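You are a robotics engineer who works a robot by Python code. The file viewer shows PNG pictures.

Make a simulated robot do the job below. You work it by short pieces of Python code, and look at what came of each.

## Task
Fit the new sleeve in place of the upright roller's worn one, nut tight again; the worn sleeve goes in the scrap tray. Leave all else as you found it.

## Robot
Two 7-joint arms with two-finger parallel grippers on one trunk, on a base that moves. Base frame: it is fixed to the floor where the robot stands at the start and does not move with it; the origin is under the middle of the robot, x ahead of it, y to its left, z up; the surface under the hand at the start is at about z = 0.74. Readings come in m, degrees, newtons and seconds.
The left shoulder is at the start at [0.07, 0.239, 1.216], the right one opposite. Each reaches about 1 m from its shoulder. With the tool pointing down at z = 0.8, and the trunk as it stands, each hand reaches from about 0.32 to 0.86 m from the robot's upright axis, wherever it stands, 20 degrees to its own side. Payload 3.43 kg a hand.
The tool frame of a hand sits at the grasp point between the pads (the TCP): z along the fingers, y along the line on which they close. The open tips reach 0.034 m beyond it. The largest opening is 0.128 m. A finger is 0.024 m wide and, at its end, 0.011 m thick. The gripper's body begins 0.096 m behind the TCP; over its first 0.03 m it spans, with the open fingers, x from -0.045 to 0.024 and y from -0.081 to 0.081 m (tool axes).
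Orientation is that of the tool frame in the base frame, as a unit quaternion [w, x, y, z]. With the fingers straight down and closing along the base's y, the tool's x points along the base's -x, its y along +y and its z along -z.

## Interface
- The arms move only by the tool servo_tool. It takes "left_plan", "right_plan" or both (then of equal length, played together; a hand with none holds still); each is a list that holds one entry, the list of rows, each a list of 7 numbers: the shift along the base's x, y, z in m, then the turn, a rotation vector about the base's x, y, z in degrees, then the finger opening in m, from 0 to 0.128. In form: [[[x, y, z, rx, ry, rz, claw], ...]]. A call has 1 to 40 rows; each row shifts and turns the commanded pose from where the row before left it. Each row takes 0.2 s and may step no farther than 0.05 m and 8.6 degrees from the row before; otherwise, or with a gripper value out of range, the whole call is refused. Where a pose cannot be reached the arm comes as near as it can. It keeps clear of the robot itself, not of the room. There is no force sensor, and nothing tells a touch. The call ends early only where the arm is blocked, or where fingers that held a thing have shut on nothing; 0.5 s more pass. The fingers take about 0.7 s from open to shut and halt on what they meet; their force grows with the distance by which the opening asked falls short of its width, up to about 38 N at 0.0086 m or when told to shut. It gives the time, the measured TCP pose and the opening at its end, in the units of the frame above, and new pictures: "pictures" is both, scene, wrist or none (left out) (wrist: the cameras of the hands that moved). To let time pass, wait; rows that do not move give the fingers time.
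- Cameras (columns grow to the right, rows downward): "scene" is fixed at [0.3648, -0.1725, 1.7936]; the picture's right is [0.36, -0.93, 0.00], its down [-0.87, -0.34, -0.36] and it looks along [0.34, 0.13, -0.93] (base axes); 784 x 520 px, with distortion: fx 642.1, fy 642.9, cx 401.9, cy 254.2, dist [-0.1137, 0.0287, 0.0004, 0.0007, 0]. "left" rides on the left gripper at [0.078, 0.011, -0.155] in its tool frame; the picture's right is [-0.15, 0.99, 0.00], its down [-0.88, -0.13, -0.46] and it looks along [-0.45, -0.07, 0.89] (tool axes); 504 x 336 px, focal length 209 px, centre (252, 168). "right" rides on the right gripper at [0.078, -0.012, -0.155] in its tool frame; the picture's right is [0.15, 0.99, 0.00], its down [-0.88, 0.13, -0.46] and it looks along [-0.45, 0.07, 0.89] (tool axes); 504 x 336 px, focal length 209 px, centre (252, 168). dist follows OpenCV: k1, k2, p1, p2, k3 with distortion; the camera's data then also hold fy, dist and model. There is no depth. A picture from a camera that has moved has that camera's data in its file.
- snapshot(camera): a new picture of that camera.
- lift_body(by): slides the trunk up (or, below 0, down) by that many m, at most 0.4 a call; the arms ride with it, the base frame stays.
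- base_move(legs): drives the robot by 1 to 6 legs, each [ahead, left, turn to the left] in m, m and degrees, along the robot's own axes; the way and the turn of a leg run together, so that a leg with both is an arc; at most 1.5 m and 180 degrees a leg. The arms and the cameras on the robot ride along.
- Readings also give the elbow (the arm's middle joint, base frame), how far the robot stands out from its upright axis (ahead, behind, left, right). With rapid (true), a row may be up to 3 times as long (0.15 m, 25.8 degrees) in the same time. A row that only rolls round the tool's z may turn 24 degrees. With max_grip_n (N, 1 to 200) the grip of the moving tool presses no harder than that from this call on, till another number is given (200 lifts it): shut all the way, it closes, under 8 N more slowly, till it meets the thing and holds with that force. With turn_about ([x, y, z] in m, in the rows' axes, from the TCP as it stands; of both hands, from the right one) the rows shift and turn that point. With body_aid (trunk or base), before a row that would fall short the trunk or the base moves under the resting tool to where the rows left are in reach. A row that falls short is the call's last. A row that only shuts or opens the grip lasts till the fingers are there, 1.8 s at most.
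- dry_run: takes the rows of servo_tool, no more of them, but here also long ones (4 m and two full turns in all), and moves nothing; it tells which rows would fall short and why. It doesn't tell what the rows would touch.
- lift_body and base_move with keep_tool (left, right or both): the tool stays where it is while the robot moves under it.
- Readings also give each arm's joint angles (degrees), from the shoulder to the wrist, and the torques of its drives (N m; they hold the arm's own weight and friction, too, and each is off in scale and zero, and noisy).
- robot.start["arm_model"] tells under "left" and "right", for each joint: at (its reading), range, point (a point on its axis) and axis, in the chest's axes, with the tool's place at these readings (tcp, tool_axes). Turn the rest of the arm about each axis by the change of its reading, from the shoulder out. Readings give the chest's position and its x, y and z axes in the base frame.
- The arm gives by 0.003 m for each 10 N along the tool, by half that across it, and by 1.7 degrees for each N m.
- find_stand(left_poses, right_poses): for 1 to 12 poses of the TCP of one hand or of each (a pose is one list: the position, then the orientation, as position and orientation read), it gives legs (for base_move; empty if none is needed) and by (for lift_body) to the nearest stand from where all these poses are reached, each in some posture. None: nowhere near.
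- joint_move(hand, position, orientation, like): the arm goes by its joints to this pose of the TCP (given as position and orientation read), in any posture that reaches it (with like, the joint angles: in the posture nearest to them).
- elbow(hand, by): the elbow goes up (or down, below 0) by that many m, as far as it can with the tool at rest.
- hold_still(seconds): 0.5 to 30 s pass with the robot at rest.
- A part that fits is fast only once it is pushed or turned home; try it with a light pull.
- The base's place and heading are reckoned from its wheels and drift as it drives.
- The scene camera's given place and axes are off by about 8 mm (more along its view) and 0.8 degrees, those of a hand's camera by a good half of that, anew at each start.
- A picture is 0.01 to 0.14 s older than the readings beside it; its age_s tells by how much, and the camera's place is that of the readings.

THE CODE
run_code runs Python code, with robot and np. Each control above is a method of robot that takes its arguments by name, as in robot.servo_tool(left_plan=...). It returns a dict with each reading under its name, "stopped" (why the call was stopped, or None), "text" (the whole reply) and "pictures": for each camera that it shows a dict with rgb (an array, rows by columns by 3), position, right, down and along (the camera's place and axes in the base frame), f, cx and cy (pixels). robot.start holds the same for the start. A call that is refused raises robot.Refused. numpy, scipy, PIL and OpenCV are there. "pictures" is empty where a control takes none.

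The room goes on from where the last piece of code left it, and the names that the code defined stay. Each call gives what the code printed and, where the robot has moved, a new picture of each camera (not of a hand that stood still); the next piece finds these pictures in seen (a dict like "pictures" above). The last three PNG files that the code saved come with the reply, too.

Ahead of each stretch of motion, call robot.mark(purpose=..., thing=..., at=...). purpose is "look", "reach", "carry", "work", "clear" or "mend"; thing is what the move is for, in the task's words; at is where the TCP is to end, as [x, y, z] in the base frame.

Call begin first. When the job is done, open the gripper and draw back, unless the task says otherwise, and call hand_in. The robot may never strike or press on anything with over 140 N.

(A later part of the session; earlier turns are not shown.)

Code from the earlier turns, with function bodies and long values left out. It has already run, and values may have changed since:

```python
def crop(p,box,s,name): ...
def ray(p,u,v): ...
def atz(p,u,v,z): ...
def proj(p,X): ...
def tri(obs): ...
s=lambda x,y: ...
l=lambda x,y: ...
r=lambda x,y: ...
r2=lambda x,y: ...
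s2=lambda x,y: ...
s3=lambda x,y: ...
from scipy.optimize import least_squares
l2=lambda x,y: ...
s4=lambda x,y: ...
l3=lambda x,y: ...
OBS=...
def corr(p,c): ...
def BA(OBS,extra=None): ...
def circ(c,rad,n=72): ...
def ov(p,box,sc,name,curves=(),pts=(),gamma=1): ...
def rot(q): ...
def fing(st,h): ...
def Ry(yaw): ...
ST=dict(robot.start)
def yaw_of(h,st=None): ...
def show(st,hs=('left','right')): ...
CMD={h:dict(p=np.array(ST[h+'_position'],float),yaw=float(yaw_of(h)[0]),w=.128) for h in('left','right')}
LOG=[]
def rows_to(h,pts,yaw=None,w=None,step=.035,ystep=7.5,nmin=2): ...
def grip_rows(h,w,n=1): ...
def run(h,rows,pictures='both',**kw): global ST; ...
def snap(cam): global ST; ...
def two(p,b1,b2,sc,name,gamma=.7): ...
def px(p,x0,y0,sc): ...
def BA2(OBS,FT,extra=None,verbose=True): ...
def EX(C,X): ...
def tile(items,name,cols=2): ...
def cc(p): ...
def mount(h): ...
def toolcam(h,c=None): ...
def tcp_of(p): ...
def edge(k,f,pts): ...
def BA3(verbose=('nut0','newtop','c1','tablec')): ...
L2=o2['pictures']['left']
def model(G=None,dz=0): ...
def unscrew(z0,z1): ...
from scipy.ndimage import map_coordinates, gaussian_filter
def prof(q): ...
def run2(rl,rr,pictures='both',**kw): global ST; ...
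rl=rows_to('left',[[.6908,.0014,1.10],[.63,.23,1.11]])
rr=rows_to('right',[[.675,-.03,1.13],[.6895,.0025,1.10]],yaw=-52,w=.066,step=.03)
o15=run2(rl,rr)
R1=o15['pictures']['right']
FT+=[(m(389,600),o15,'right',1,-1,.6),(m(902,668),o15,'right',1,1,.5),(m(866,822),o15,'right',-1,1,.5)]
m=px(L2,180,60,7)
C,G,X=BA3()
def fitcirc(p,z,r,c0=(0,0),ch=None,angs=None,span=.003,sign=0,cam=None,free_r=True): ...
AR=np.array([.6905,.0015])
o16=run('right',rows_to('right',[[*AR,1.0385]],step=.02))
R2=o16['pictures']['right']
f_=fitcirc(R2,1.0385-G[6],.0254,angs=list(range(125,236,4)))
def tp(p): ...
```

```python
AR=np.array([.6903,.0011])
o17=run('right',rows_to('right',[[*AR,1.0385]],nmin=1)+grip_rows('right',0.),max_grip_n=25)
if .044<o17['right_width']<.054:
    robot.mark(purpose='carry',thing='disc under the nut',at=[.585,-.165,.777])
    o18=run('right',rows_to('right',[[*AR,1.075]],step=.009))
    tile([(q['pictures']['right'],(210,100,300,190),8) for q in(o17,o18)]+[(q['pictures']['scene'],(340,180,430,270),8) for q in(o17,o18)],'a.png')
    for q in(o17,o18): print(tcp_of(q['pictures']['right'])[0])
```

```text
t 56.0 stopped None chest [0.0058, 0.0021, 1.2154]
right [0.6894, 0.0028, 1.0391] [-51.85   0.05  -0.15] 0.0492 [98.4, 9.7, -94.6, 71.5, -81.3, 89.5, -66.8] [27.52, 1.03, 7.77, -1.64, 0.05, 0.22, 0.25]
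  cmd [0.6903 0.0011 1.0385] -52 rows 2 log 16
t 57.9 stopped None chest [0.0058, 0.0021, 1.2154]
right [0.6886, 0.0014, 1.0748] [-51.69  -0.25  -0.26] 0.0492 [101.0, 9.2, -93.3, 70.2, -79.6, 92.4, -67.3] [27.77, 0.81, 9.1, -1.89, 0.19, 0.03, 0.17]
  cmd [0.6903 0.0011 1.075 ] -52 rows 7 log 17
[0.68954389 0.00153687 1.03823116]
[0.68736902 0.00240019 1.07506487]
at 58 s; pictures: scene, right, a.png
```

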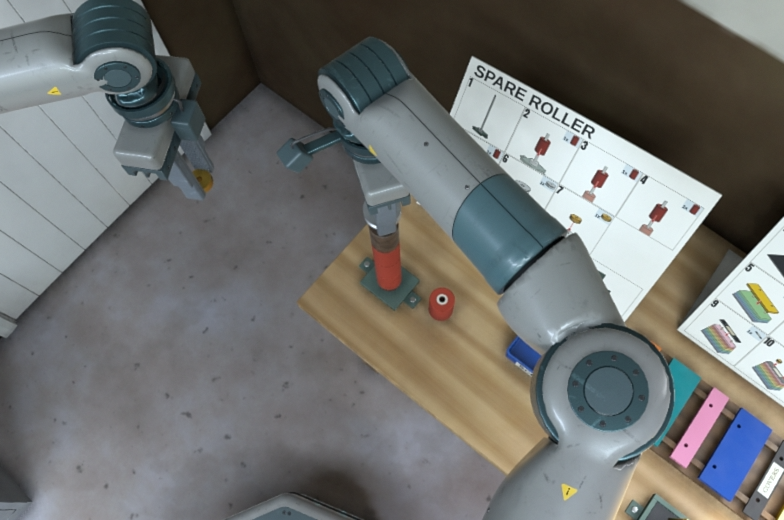

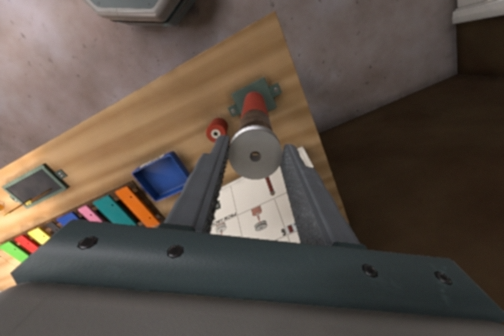

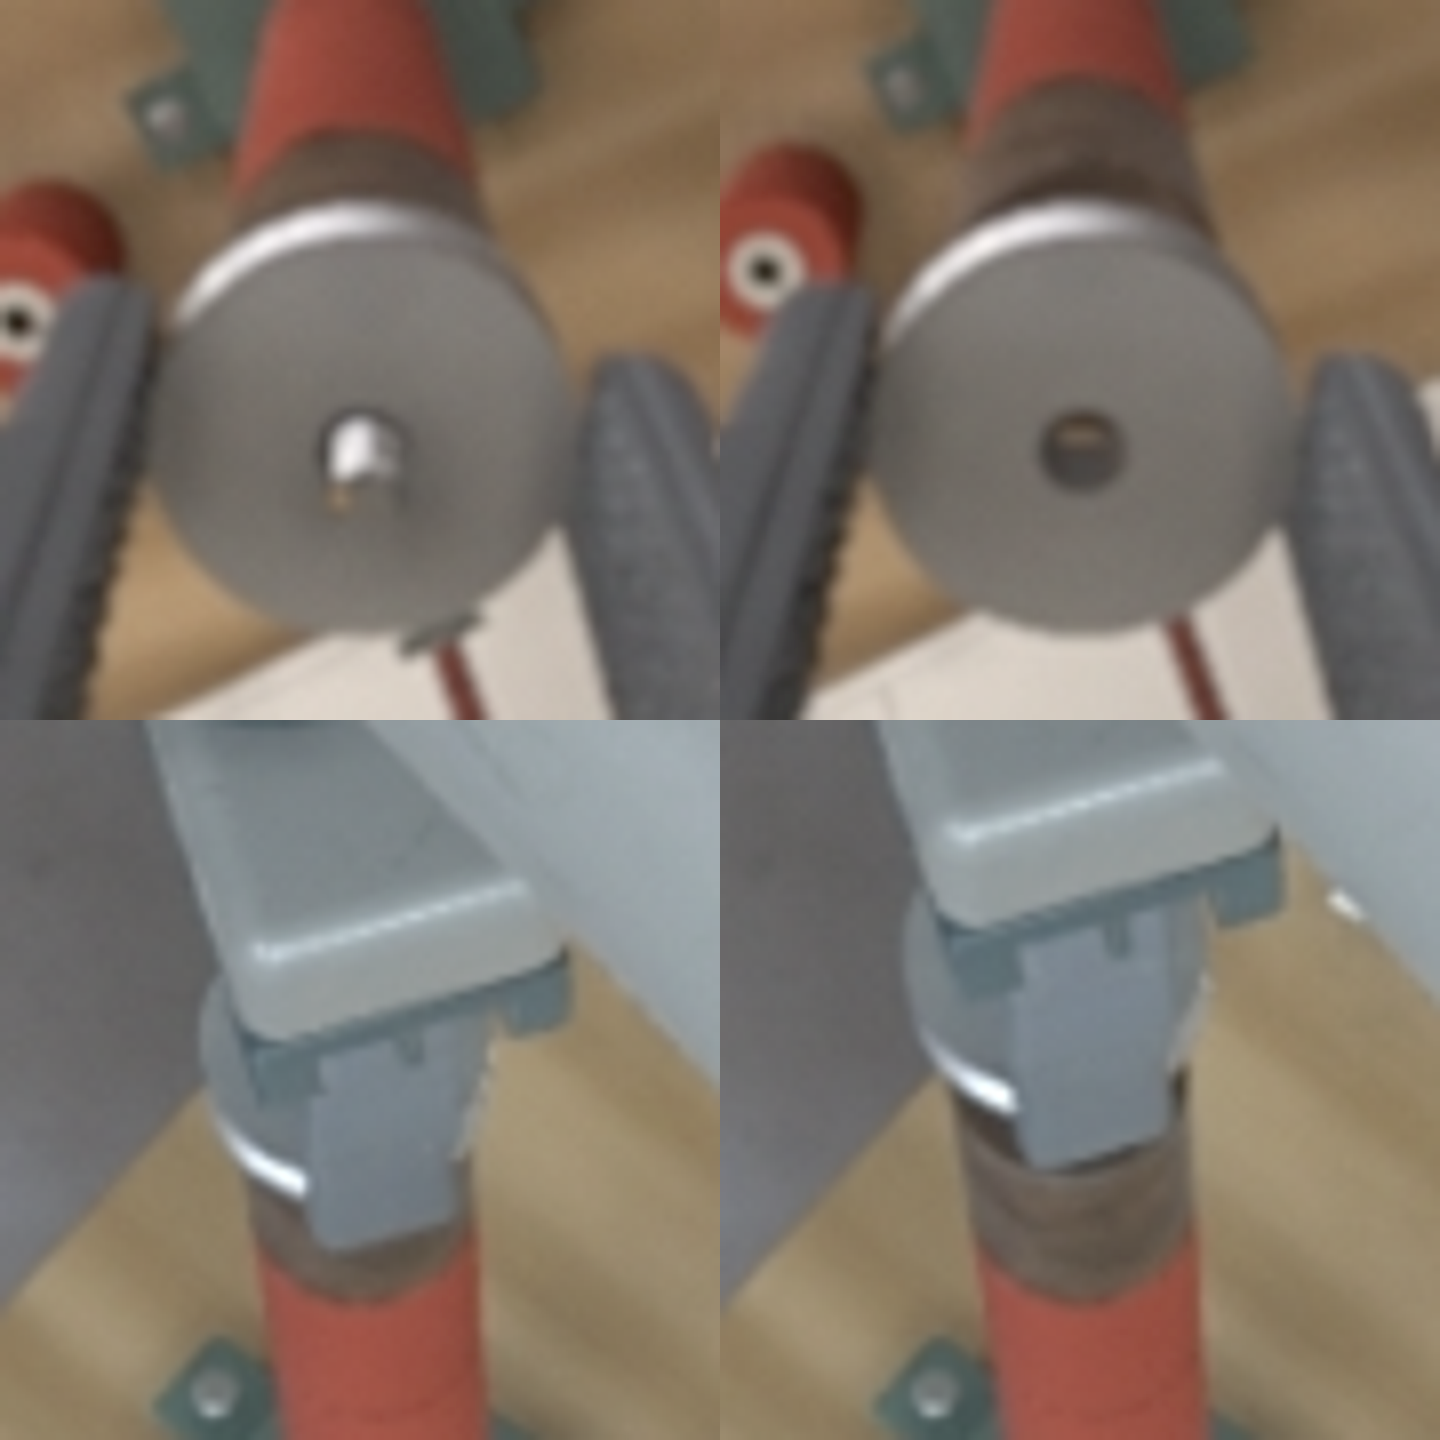

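```python
DP=np.array([.585,-.165])
rows=rows_to('right',[[.665,-.04,1.08],[.59,-.157,1.02],[*DP,.785]],step=.04)
o19=run('right',rows)
print(tcp_of(o19['pictures']['right'])[0])
tile([(o19['pictures']['right'],(190,80,320,210),6),(cc(o19['pictures']['scene']),(410,290,540,420),6,[circ([*DP,.749],.0253)])],'a.png')
```

```text
t 61.8 stopped None chest [0.0063, 0.0009, 1.2149]
right [0.5841, -0.1629, 0.7843] [-51.69  -0.31  -0.11] 0.0492 [79.5, 33.2, -104.9, 99.2, -102.9, 71.5, -58.8] [23.18, 1.6, 9.61, 0.28, 0.17, 0.01, 0.18]
  cmd [ 0.585 -0.165  0.785] -52 rows 13 log 18
[ 0.58362361 -0.16267794  0.786286  ]
at 62 s; pictures: scene, right, a.png
```

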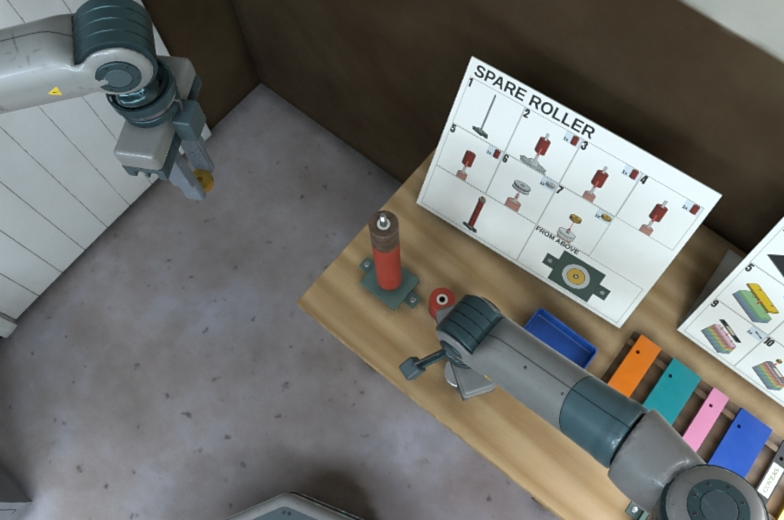

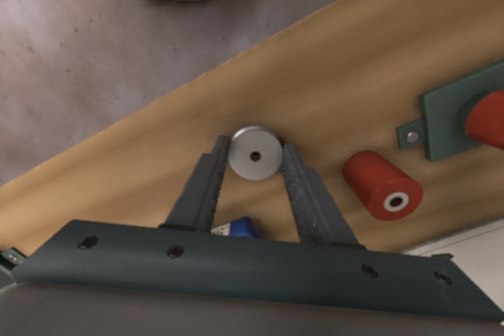

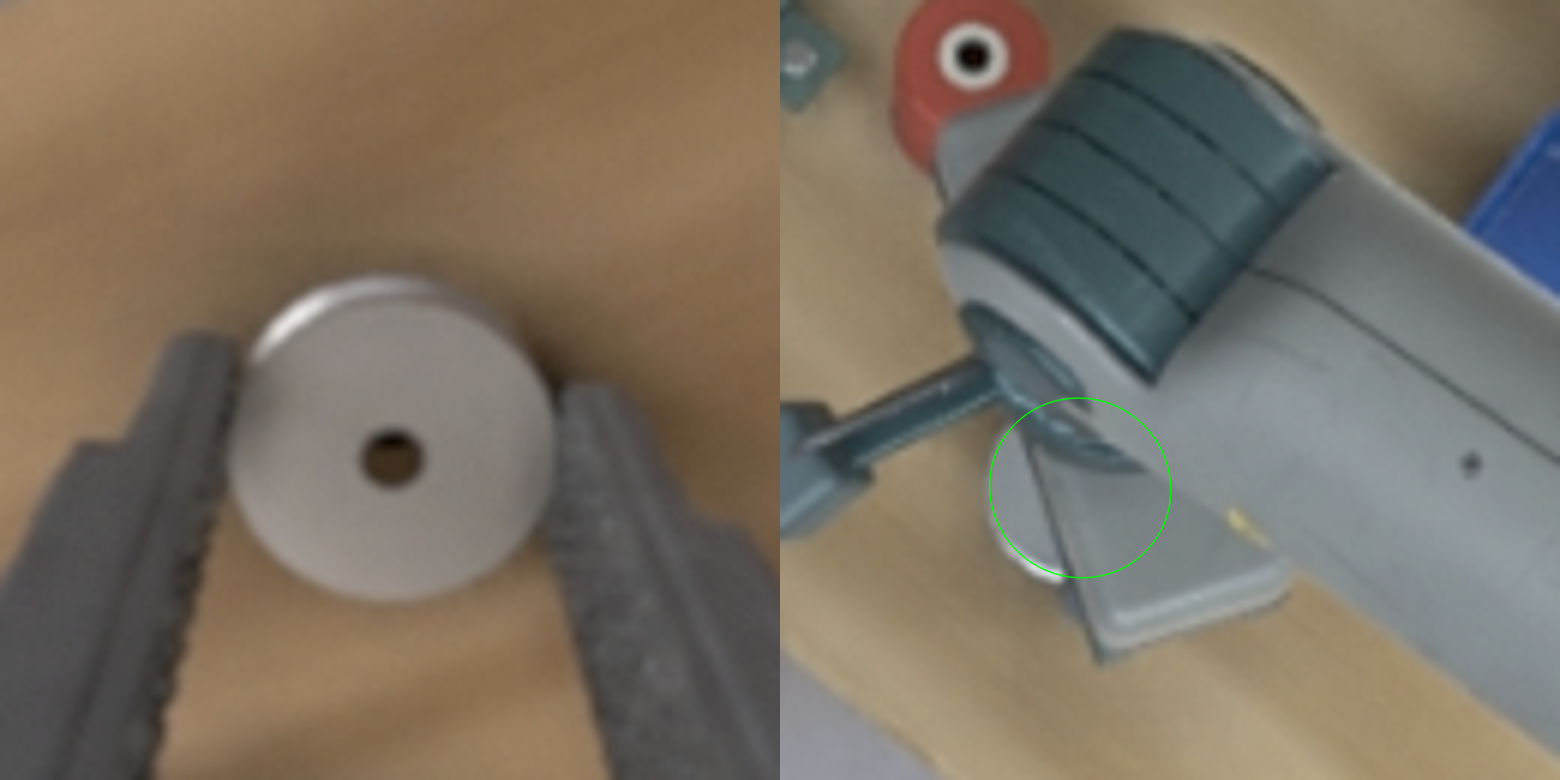

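```python
R3=o19['pictures']['right']; S3_=o19['pictures']['scene']
nt=X['newtop']
ov(cc(R3),(330,75,504,230),7,'a.png',[circ(nt,.0208),circ(nt-[0,0,.06],.0208)],[X['boltR'],X['c1'],nt],gamma=.8)
tile([(cc(S3_),(350,195,420,265),10),(cc(S3_),(350,195,420,265),10,[circ([*X['nut0'][:2],z],r_) for z,r_ in((1.029,.003),(1.002,.0208),(.943,.0208))]),(R3,(200,200,270,270),10)],'b.png')
```

```text
at 62 s; pictures: a.png, b.png
```

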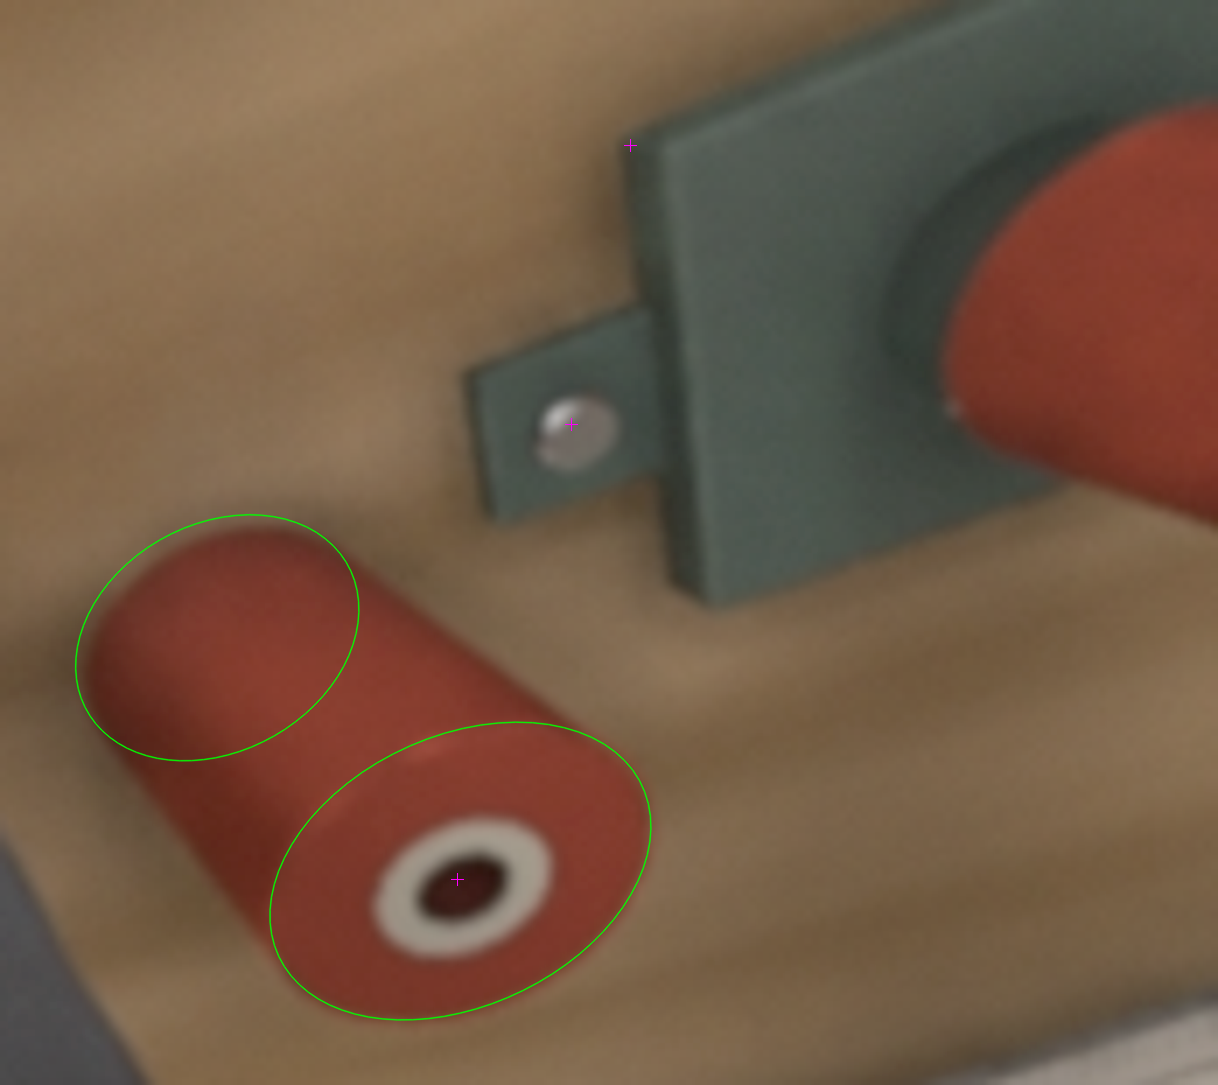

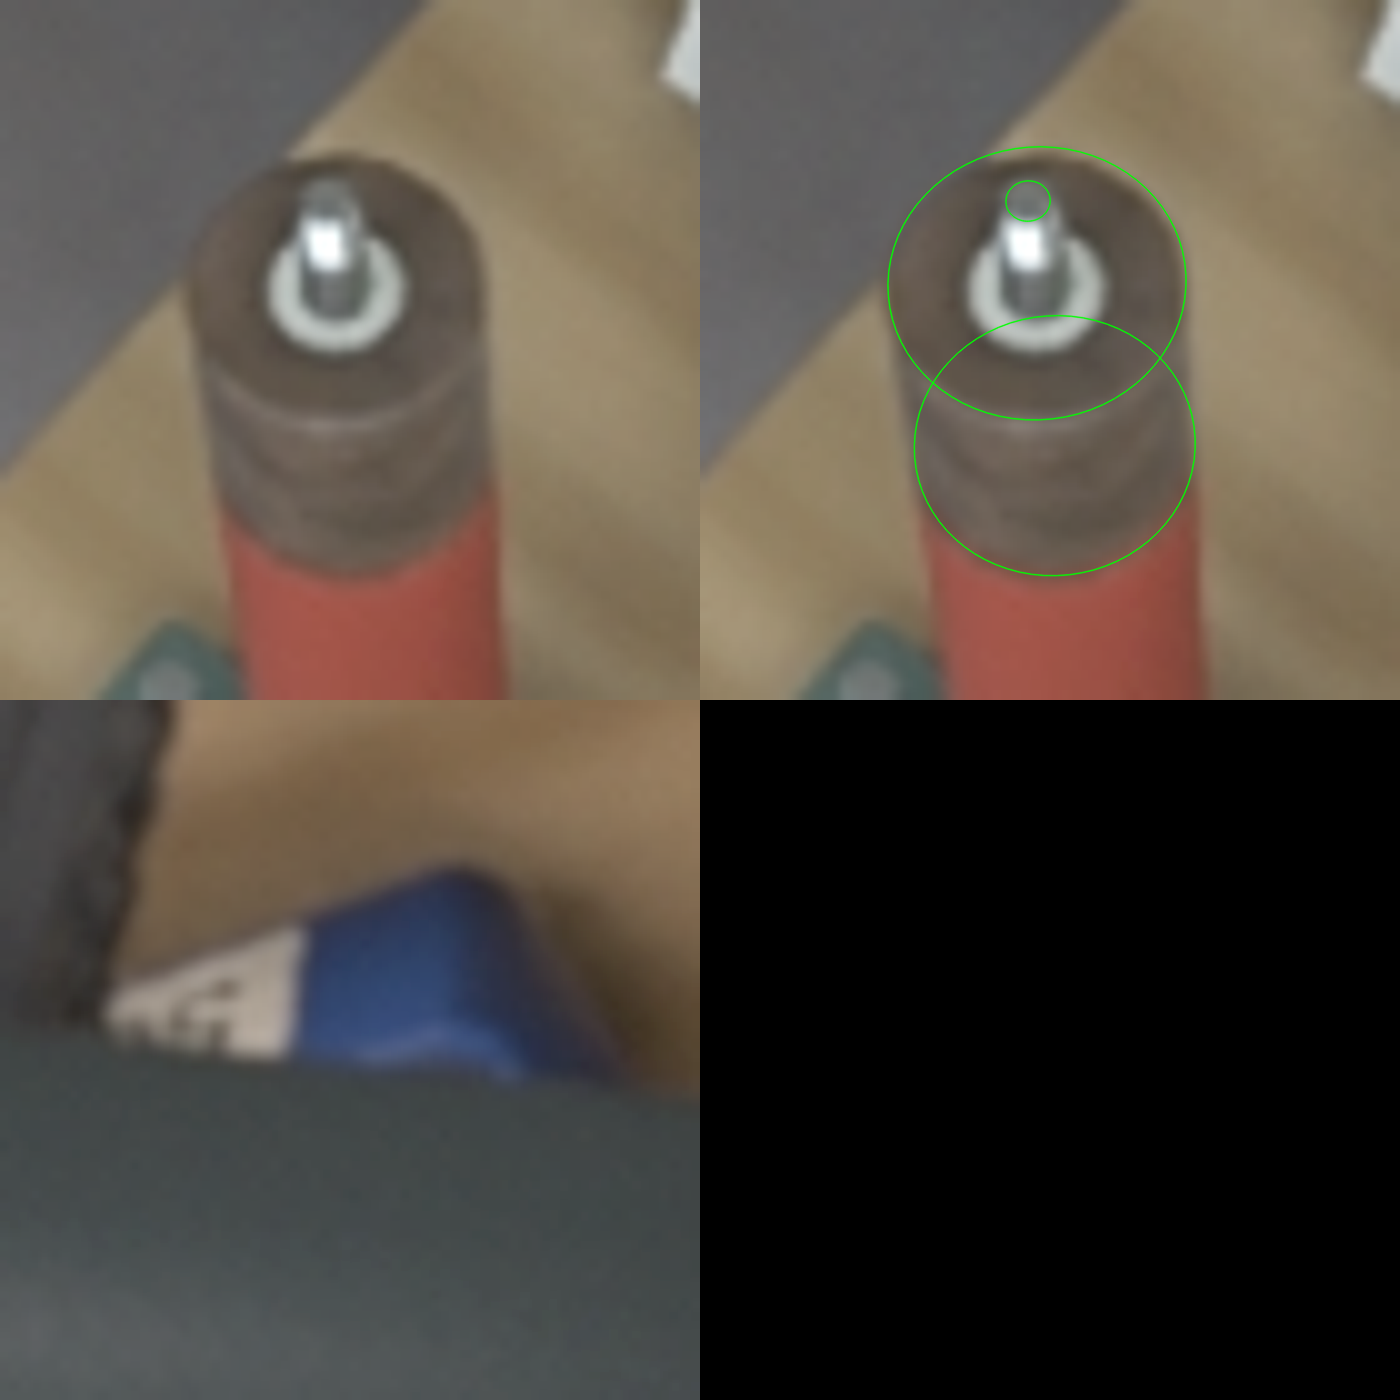

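```python
o20=run('right',rows_to('right',[[*DP,.778]],step=.003),pictures='wrist')
print(tcp_of(o20['pictures']['right'])[0])
if o20['right_joint torques'][0]<o19['right_joint torques'][0]-1.0:
    robot.mark(purpose='clear',thing='disc under the nut',at=[*map(float,DP),.83])
    o21=run('right',grip_rows('right',.062),pictures='wrist')
    robot.mark(purpose='reach',thing='worn sleeve',at=[*map(float,AR),1.075])
    o22=run('right',rows_to('right',[[*DP,.86],[.60,-.14,1.04],[.665,-.04,1.09],[*AR,1.08]],step=.04))
    tile([(q['pictures']['right'],(210,100,300,190),8) for q in(o20,o21,o22)],'a.png')
    print(fitcirc(o22['pictures']['right'],1.08-1.001,.0207,angs=range(80,281,5)))
```

```text
t 62.8 stopped None chest [0.0027, 0.0015, 1.2152]
right [0.5843, -0.1633, 0.7833] [-51.69  -0.46  -0.16] 0.0492 [79.3, 33.1, -104.9, 99.0, -103.1, 71.4, -58.9] [17.9, 0.47, 6.15, -0.46, -0.24, -0.47, 0.19]
  cmd [ 0.585 -0.165  0.778] -52 rows 4 log 19
[ 0.58480925 -0.16339567  0.78572656]
t 63.7 stopped None chest [0.0061, 0.0003, 1.2151]
right [0.5826, -0.1639, 0.7788] [-51.95   0.1   -0.05] 0.0623 [78.8, 33.2, -104.9, 98.7, -103.1, 70.9, -59.2] [23.05, 2.82, 9.34, 0.37, 0.17, -0.05, 0.1]
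  cmd [ 0.585 -0.165  0.778] -52 rows 1 log 20
t 66.9 stopped None chest [0.0063, 0.0024, 1.214]
right [0.6887, 0.0029, 1.0802] [-51.95   0.21  -0.36] 0.0623 [101.3, 9.0, -92.7, 69.3, -79.1, 93.0, -67.7] [26.23, 1.92, 8.13, -1.84, 0.1, -0.13, 0.25]
  cmd [0.6903 0.0011 1.08  ] -52 rows 14 log 21
(array([-0.28, -0.58]), np.float64(20.16), 0.06, 41)
at 67 s; pictures: scene, right, a.png
```

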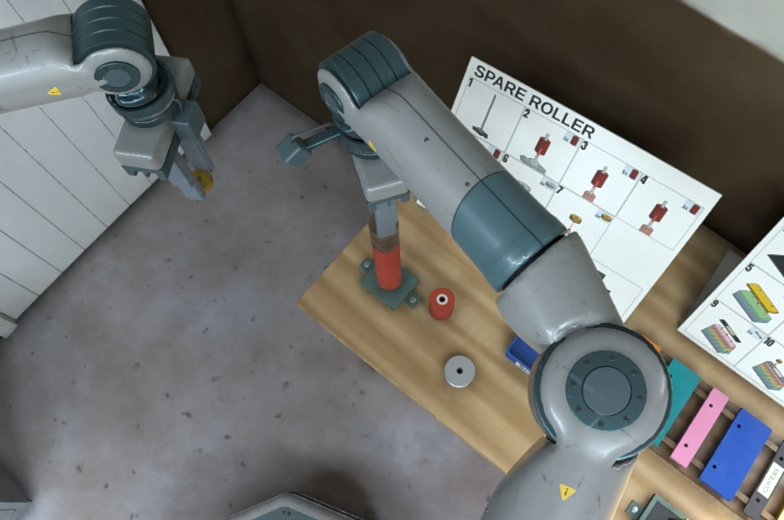

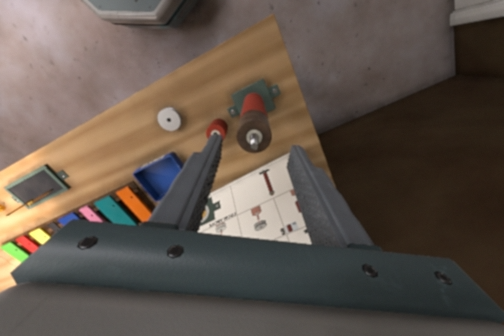

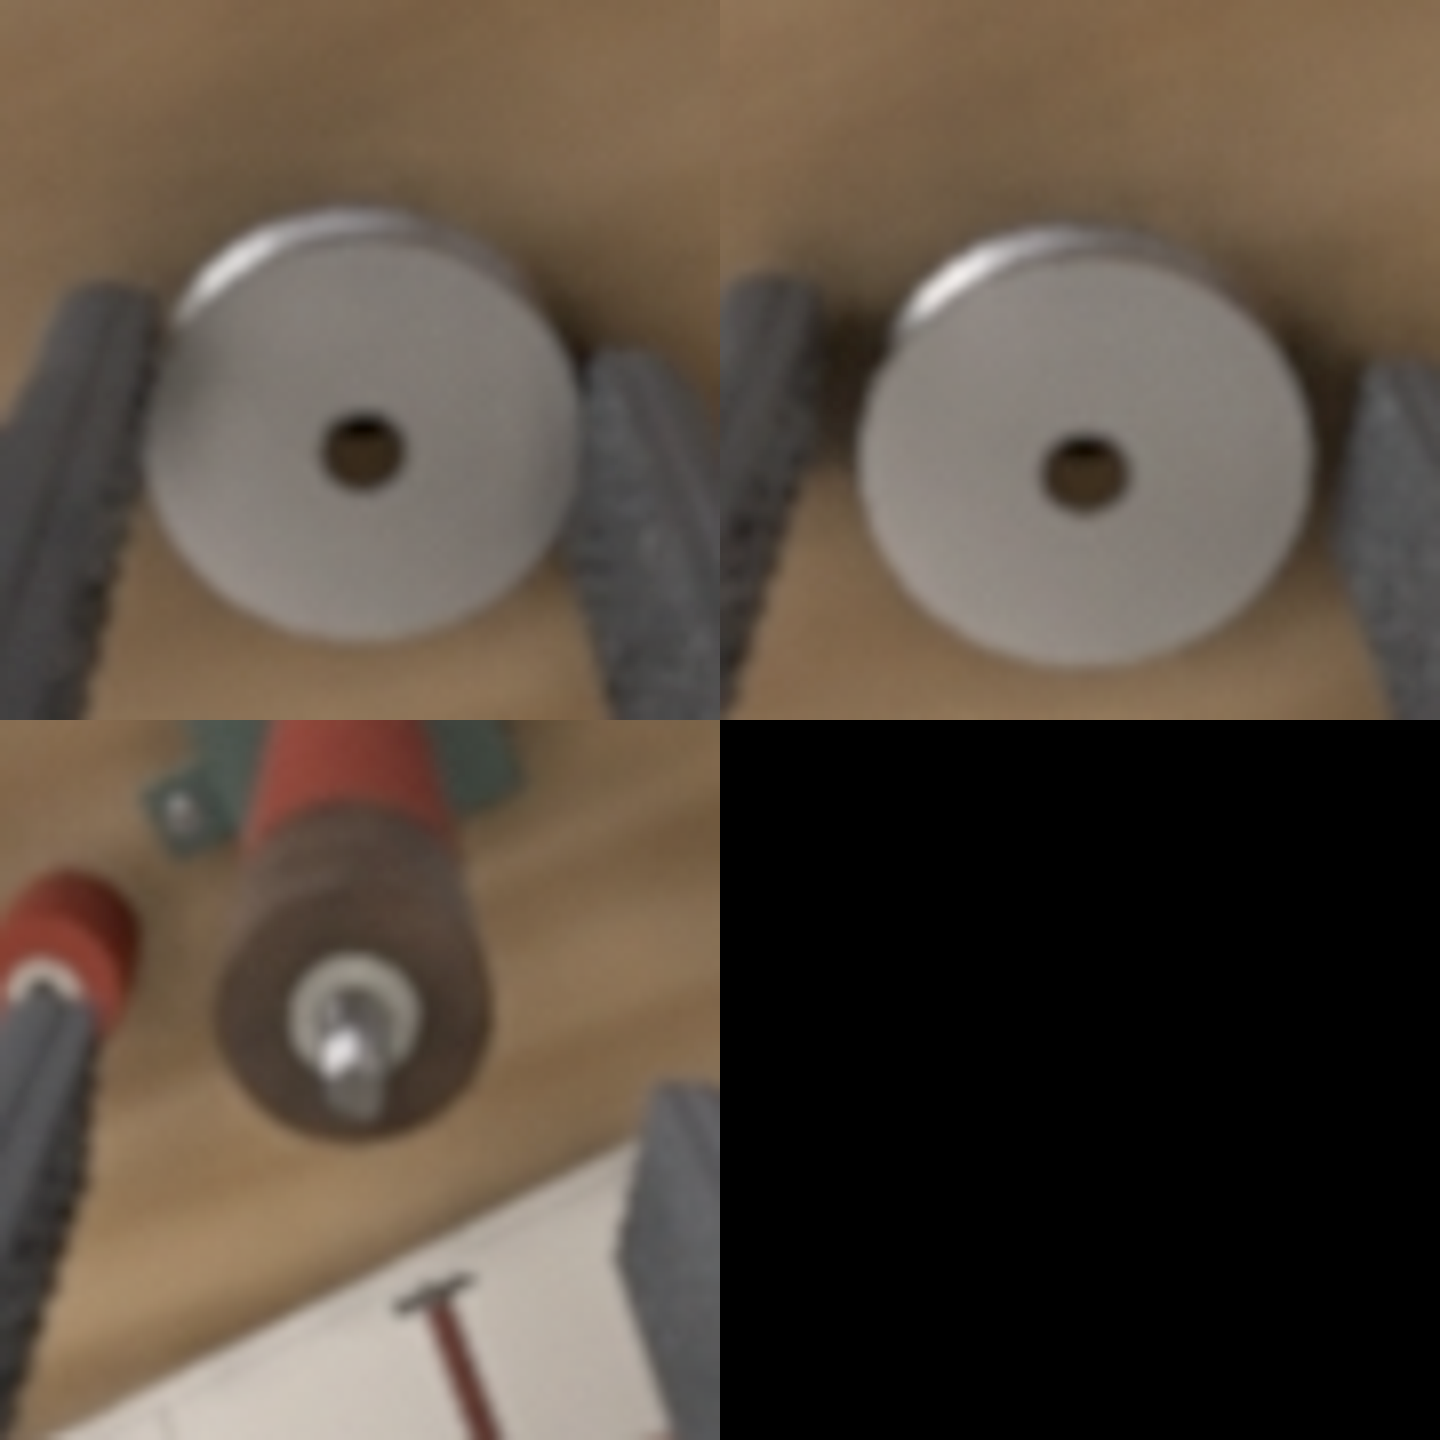

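```python
robot.mark(purpose='reach',thing='worn sleeve',at=[*map(float,AR),1.005])
o23=run('right',rows_to('right',[[*AR,1.005]],w=.056,step=.022))
f_=fitcirc(o23['pictures']['right'],.005,.0203,angs=range(80,281,5)); print(f_)
if np.abs(f_[0]).max()<1.6:
    o24=run('right',grip_rows('right',0.))
    print(fitcirc(o24['pictures']['right'],.005,.0203,angs=range(110,251,5)))
    if .034<o24['right_width']<.044:
        robot.mark(purpose='carry',thing='worn sleeve',at=[*map(float,AR),1.105])
        o25=run('right',rows_to('right',[[*AR,1.105]],step=.014))
        tile([(q['pictures']['right'],(210,100,300,200),6) for q in(o23,o24,o25)]+[(q['pictures']['scene'],(340,180,430,280),6) for q in(o23,o24,o25)],'a.png',3)
        for q in(o23,o24,o25): print(tcp_of(q['pictures']['right'])[0])
```

```text
t 69.1 stopped None chest [0.0063, 0.0023, 1.214]
right [0.6883, 0.0042, 1.0059] [-51.85   0.     0.  ] 0.056 [95.8, 9.7, -95.2, 72.1, -83.5, 87.6, -66.1] [26.41, 1.82, 9.04, -1.67, 0.1, -0.06, 0.33]
  cmd [0.6903 0.0011 1.005 ] -52 rows 6 log 22
(array([ 0.21, -0.97]), np.float64(20.14), 0.06, 37)
t 70.3 stopped None chest [0.0063, 0.0023, 1.214]
right [0.6884, 0.0025, 1.0048] [-51.95  -0.05  -0.1 ] 0.0414 [95.9, 9.7, -95.2, 72.0, -83.4, 87.8, -66.1] [27.15, 1.64, 8.21, -1.17, 0.16, -0.15, 0.24]
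  cmd [0.6903 0.0011 1.005 ] -52 rows 1 log 23
(array([ 1.04, -0.45]), np.float64(19.93), 0.07, 25)
t 72.9 stopped None chest [0.0056, 0.0013, 1.215]
right [0.689, 0.0032, 1.1052] [-51.95   0.    -0.26] 0.0414 [103.2, 8.6, -92.5, 68.2, -77.8, 94.5, -68.2] [27.43, 1.89, 9.56, -2.85, 0.17, -0.01, 0.14]
  cmd [0.6903 0.0011 1.105 ] -52 rows 10 log 24
[0.68871033 0.00305593 1.00532372]
[0.68938689 0.0023107  1.00610553]
[0.68845665 0.00292872 1.10563483]
at 73 s; pictures: scene, right, a.png
```

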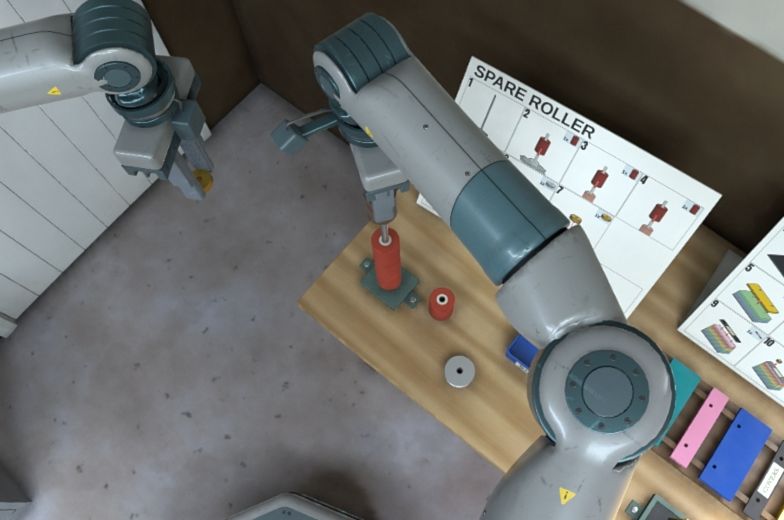

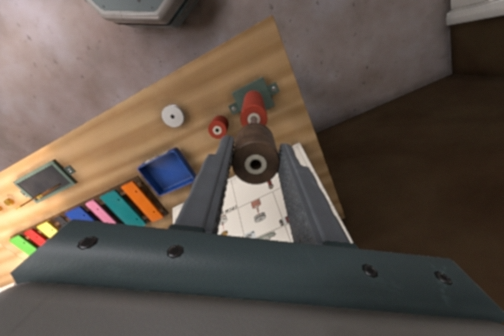

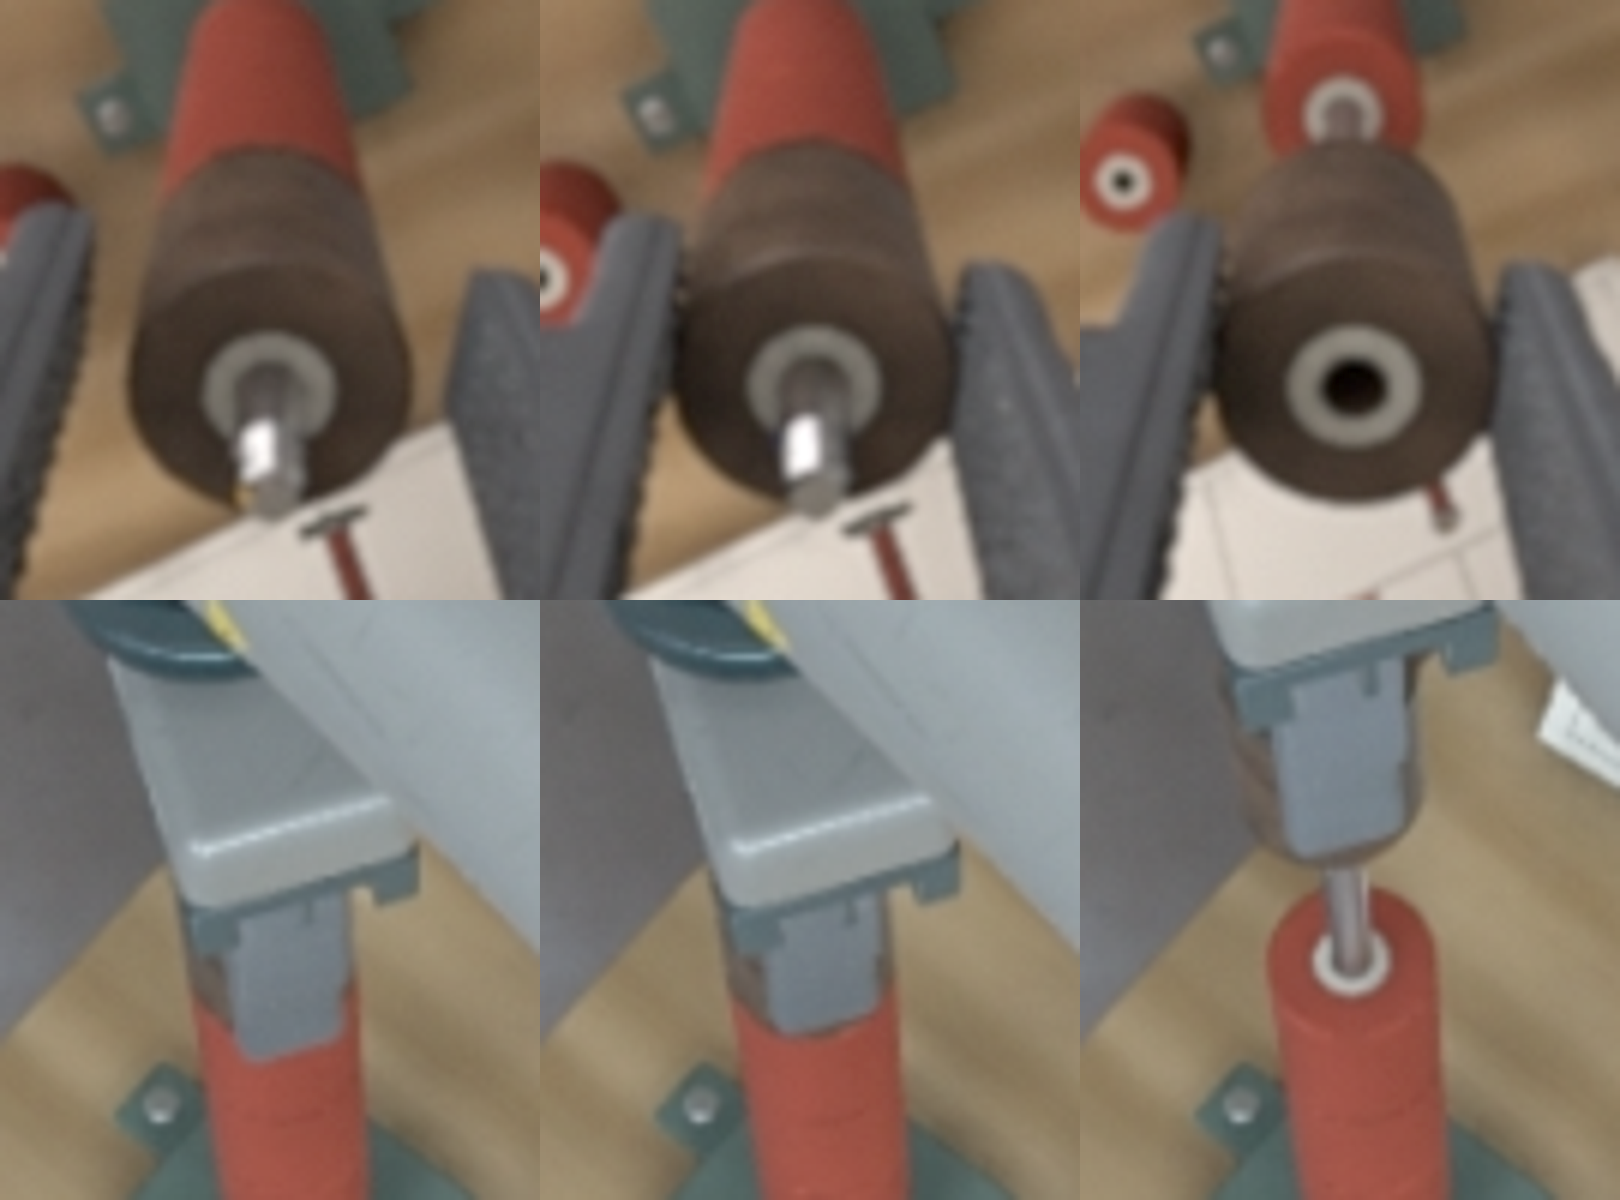

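```python
T=np.mean([X[k] for k in X if k.startswith('tray')],0); print(T)
TP=T[:2]+[.0015,-.0015]
robot.mark(purpose='carry',thing='worn sleeve',at=[*map(float,TP),.811])
o26=run('right',rows_to('right',[[.686,-.06,1.11],[TP[0],TP[1]+.015,.97],[*TP,.86],[*TP,.818]],step=.04))
o27=run('right',rows_to('right',[[*TP,.811]],step=.003))
tile([(q['pictures']['right'],(170,70,340,230),5) for q in(o26,o27)],'a.png')
for q in(o26,o27): print(tcp_of(q['pictures']['right'])[0])
```

```text
[ 0.66840643 -0.29633155  0.768766  ]
t 76.9 stopped None chest [0.0066, -0.0013, 1.2148]
right [0.6679, -0.2976, 0.8191] [-51.95   0.05  -0.15] 0.0414 [81.9, 40.8, -101.3, 83.6, -94.6, 72.9, -83.9] [23.69, 2.17, 9.28, -0.51, 0.04, -0.04, 0.22]
  cmd [ 0.6699 -0.2978  0.818 ] -52 rows 14 log 25
t 77.9 stopped None chest [0.0064, -0.0013, 1.2148]
right [0.6696, -0.2976, 0.8138] [-51.95  -0.05  -0.1 ] 0.0414 [81.4, 40.6, -101.4, 83.1, -94.9, 72.4, -84.1] [22.53, 1.3, 9.03, -0.35, 0.1, -0.33, 0.18]
  cmd [ 0.6699 -0.2978  0.811 ] -52 rows 4 log 26
[ 0.66814062 -0.29534445  0.81995385]
[ 0.6683007  -0.29737194  0.81468634]
at 78 s; pictures: scene, right, a.png
```

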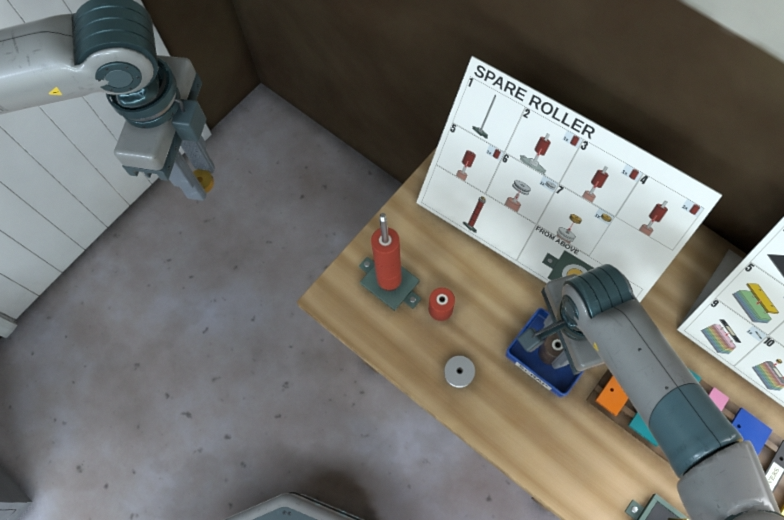

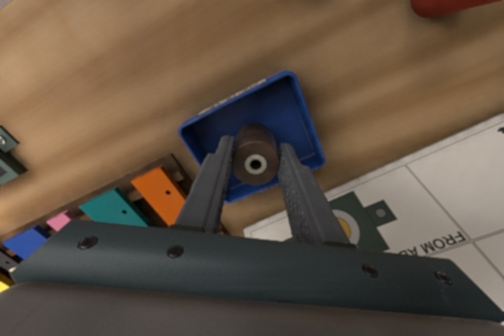

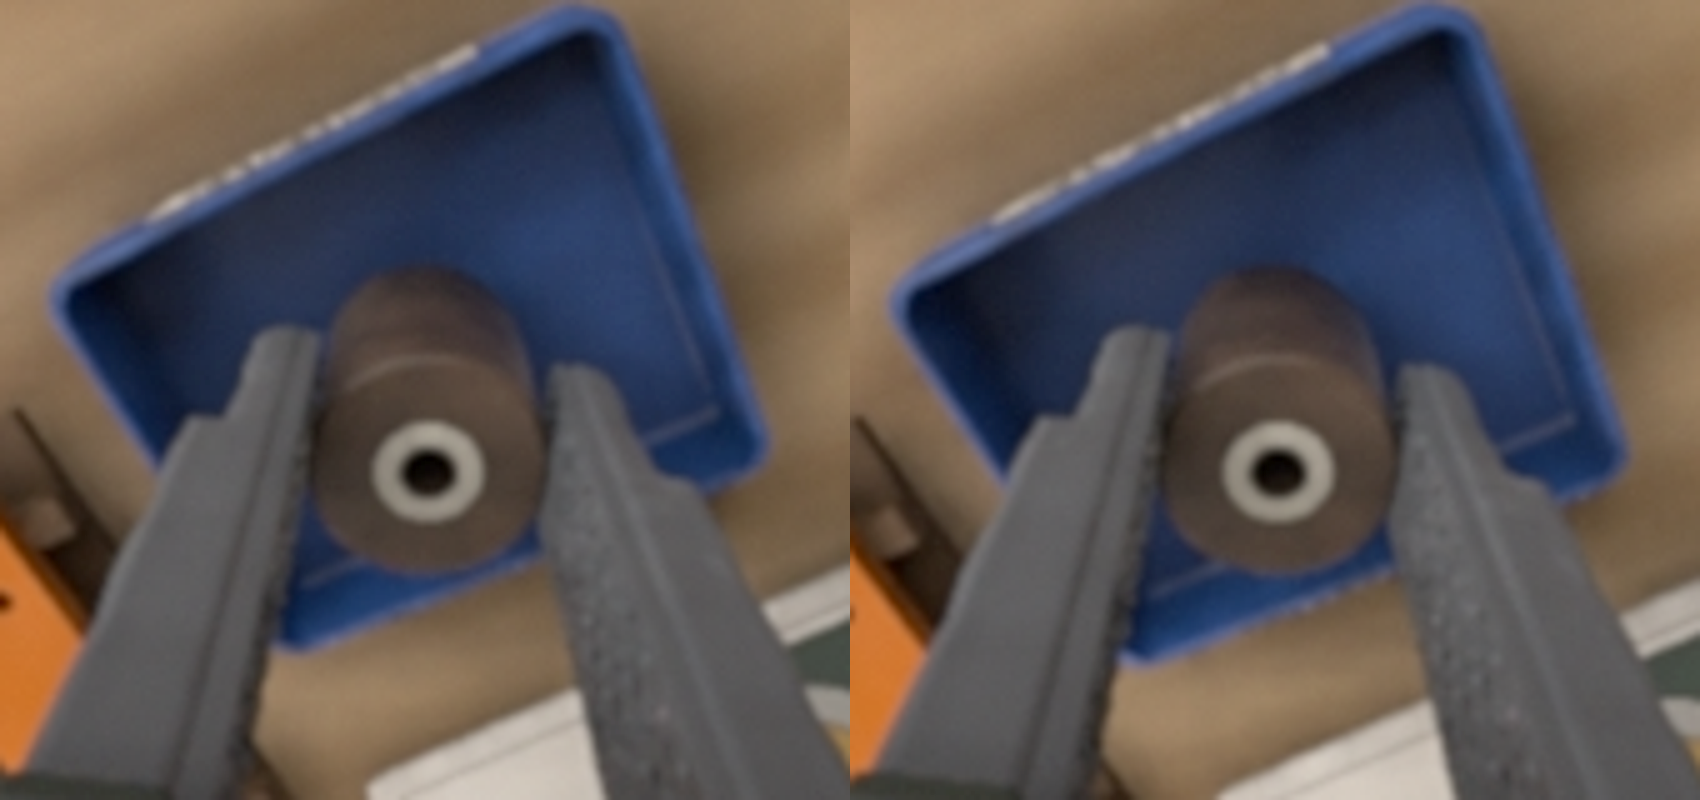

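```python
NP=X['newtop'][:2]+[.0018,-.0018]
robot.mark(purpose='clear',thing='worn sleeve',at=[*map(float,TP),.811])
o28=run('right',grip_rows('right',.056),pictures=None)
robot.mark(purpose='reach',thing='new sleeve',at=[*map(float,NP),.85])
o29=run('right',rows_to('right',[[*TP,.885],[*NP,.885],[*NP,.85]],step=.035))
print(fitcirc(o29['pictures']['right'],.85-.802,.009),fitcirc(o29['pictures']['right'],.85-.802,.0203,angs=range(80,281,5)))
print('worn ref',fitcirc(o25['pictures']['right'],.005,.009),fitcirc(o26['pictures']['right'],.005,.009),fitcirc(o26['pictures']['right'],.005,.0203,angs=range(110,251,5)))
tile([(o29['pictures']['right'],(190,80,330,200),6),(o27['pictures']['scene'],(495,300,605,410),7)],'a.png')
```

```text
t 78.5 stopped None chest [0.0067, -0.0013, 1.2147]
right [0.6692, -0.2956, 0.8118] [-51.95   0.05  -0.15] 0.0565 [81.2, 40.5, -101.5, 83.1, -95.0, 72.2, -84.0] [23.75, 2.86, 9.05, -0.33, 0.04, -0.01, 0.25]
  cmd [ 0.6699 -0.2978  0.811 ] -52 rows 1 log 27
t 81.9 stopped None chest [0.006, 0.0006, 1.2159]
right [0.6762, -0.0978, 0.8496] [-51.95  -0.05  -0.1 ] 0.0565 [83.7, 21.1, -99.5, 79.7, -94.0, 77.5, -68.4] [26.0, 1.66, 9.48, -0.68, 0.13, -0.05, 0.19]
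  cmd [ 0.6783 -0.0988  0.85  ] -52 rows 11 log 28
(array([ 0.62, -1.47]), np.float64(9.37), 0.05, 60) (array([ 1.08, -1.24]), np.float64(20.56), 0.09, 41)
worn ref (array([ 0.34, -0.37]), np.float64(9.19), 0.05, 60) (array([ 0.36, -0.36]), np.float64(9.16), 0.03, 60) (array([ 1.22, -0.78]), np.float64(20.85), 0.09, 27)
at 82 s; pictures: scene, right, a.png
```

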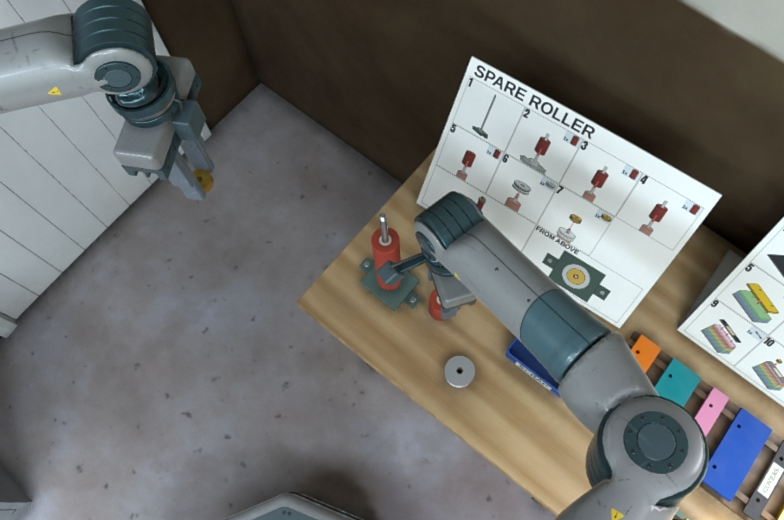

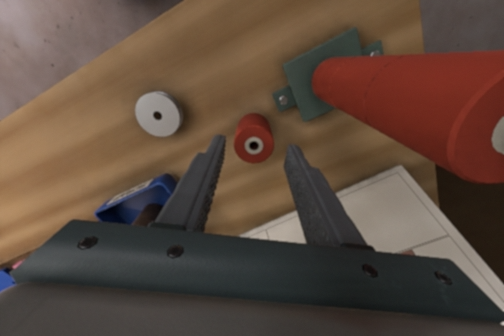

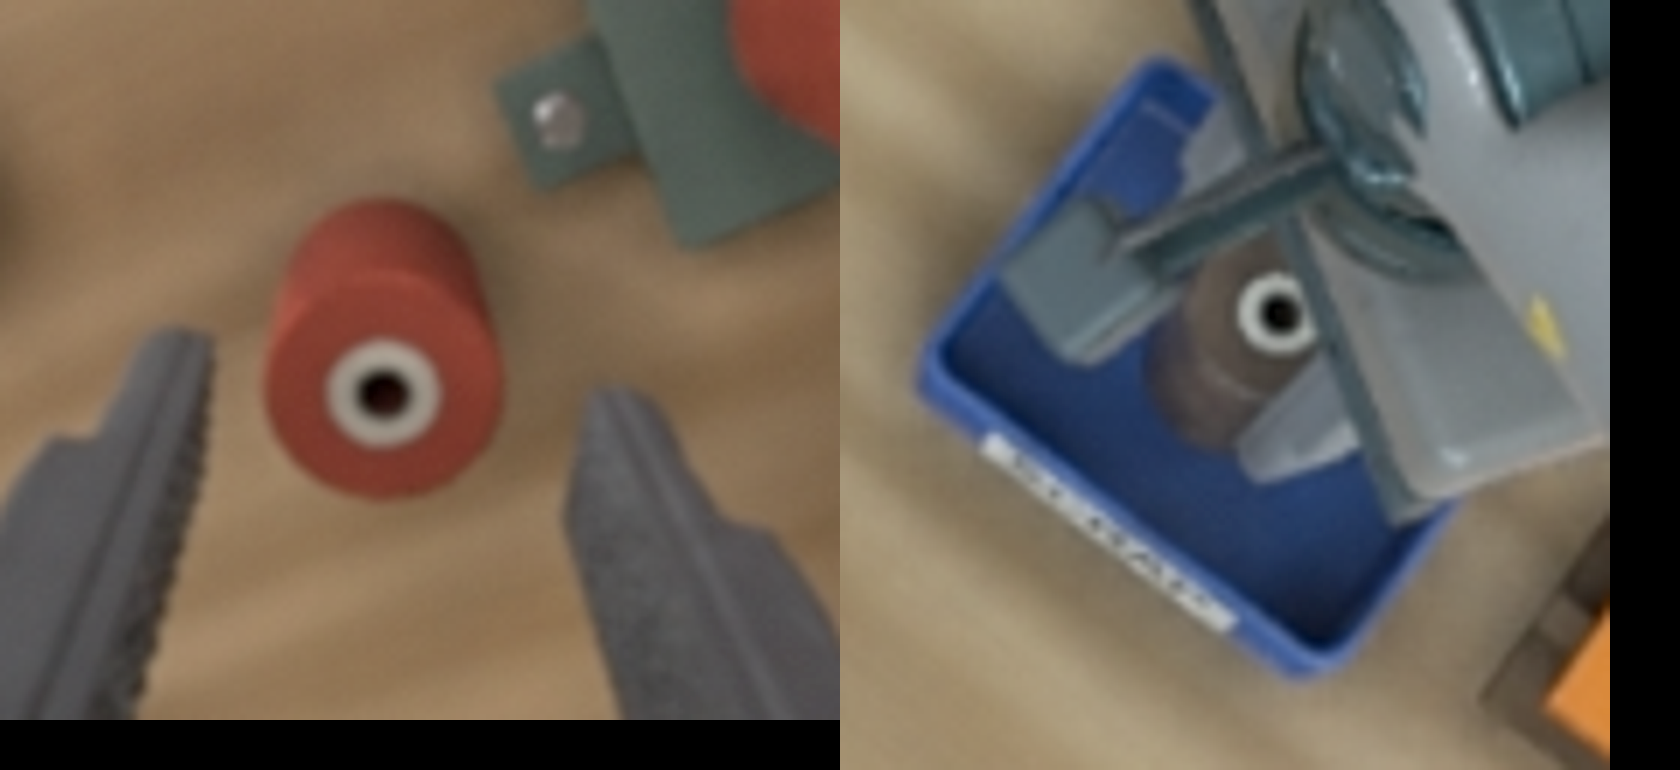

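```python
def t2b(h,d): return Ry(CMD[h]['yaw']).apply([d[0],d[1],0])[:2]*1e-3
REF=np.array([.35,-.37])
f_=fitcirc(o29['pictures']['right'],.044,.009); print(f_)
NP=NP+t2b('right',f_[0]-REF)
robot.mark(purpose='reach',thing='new sleeve',at=[*map(float,NP),.811])
o30=run('right',rows_to('right',[[*NP,.811]],step=.016)+grip_rows('right',0.))
print(fitcirc(o30['pictures']['right'],.005,.009))
tile([(q['pictures']['right'],(210,100,300,200),8) for q in(o26,o30)],'a.png')
```

```text
(array([ 2.12, -1.72]), np.float64(9.18), 0.05, 60)
t 84.1 stopped None chest [0.006, 0.0006, 1.2159]
right [0.675, -0.0967, 0.8118] [-51.95  -0.05  -0.1 ] 0.0411 [80.6, 20.4, -100.6, 77.9, -96.2, 74.8, -68.8] [25.8, 0.53, 9.32, -0.61, 0.1, -0.15, 0.14]
  cmd [ 0.6761 -0.0983  0.811 ] -52 rows 5 log 29
(array([ 0.72, -0.54]), np.float64(9.06), 0.04, 60)
at 84 s; pictures: scene, right, a.png
```

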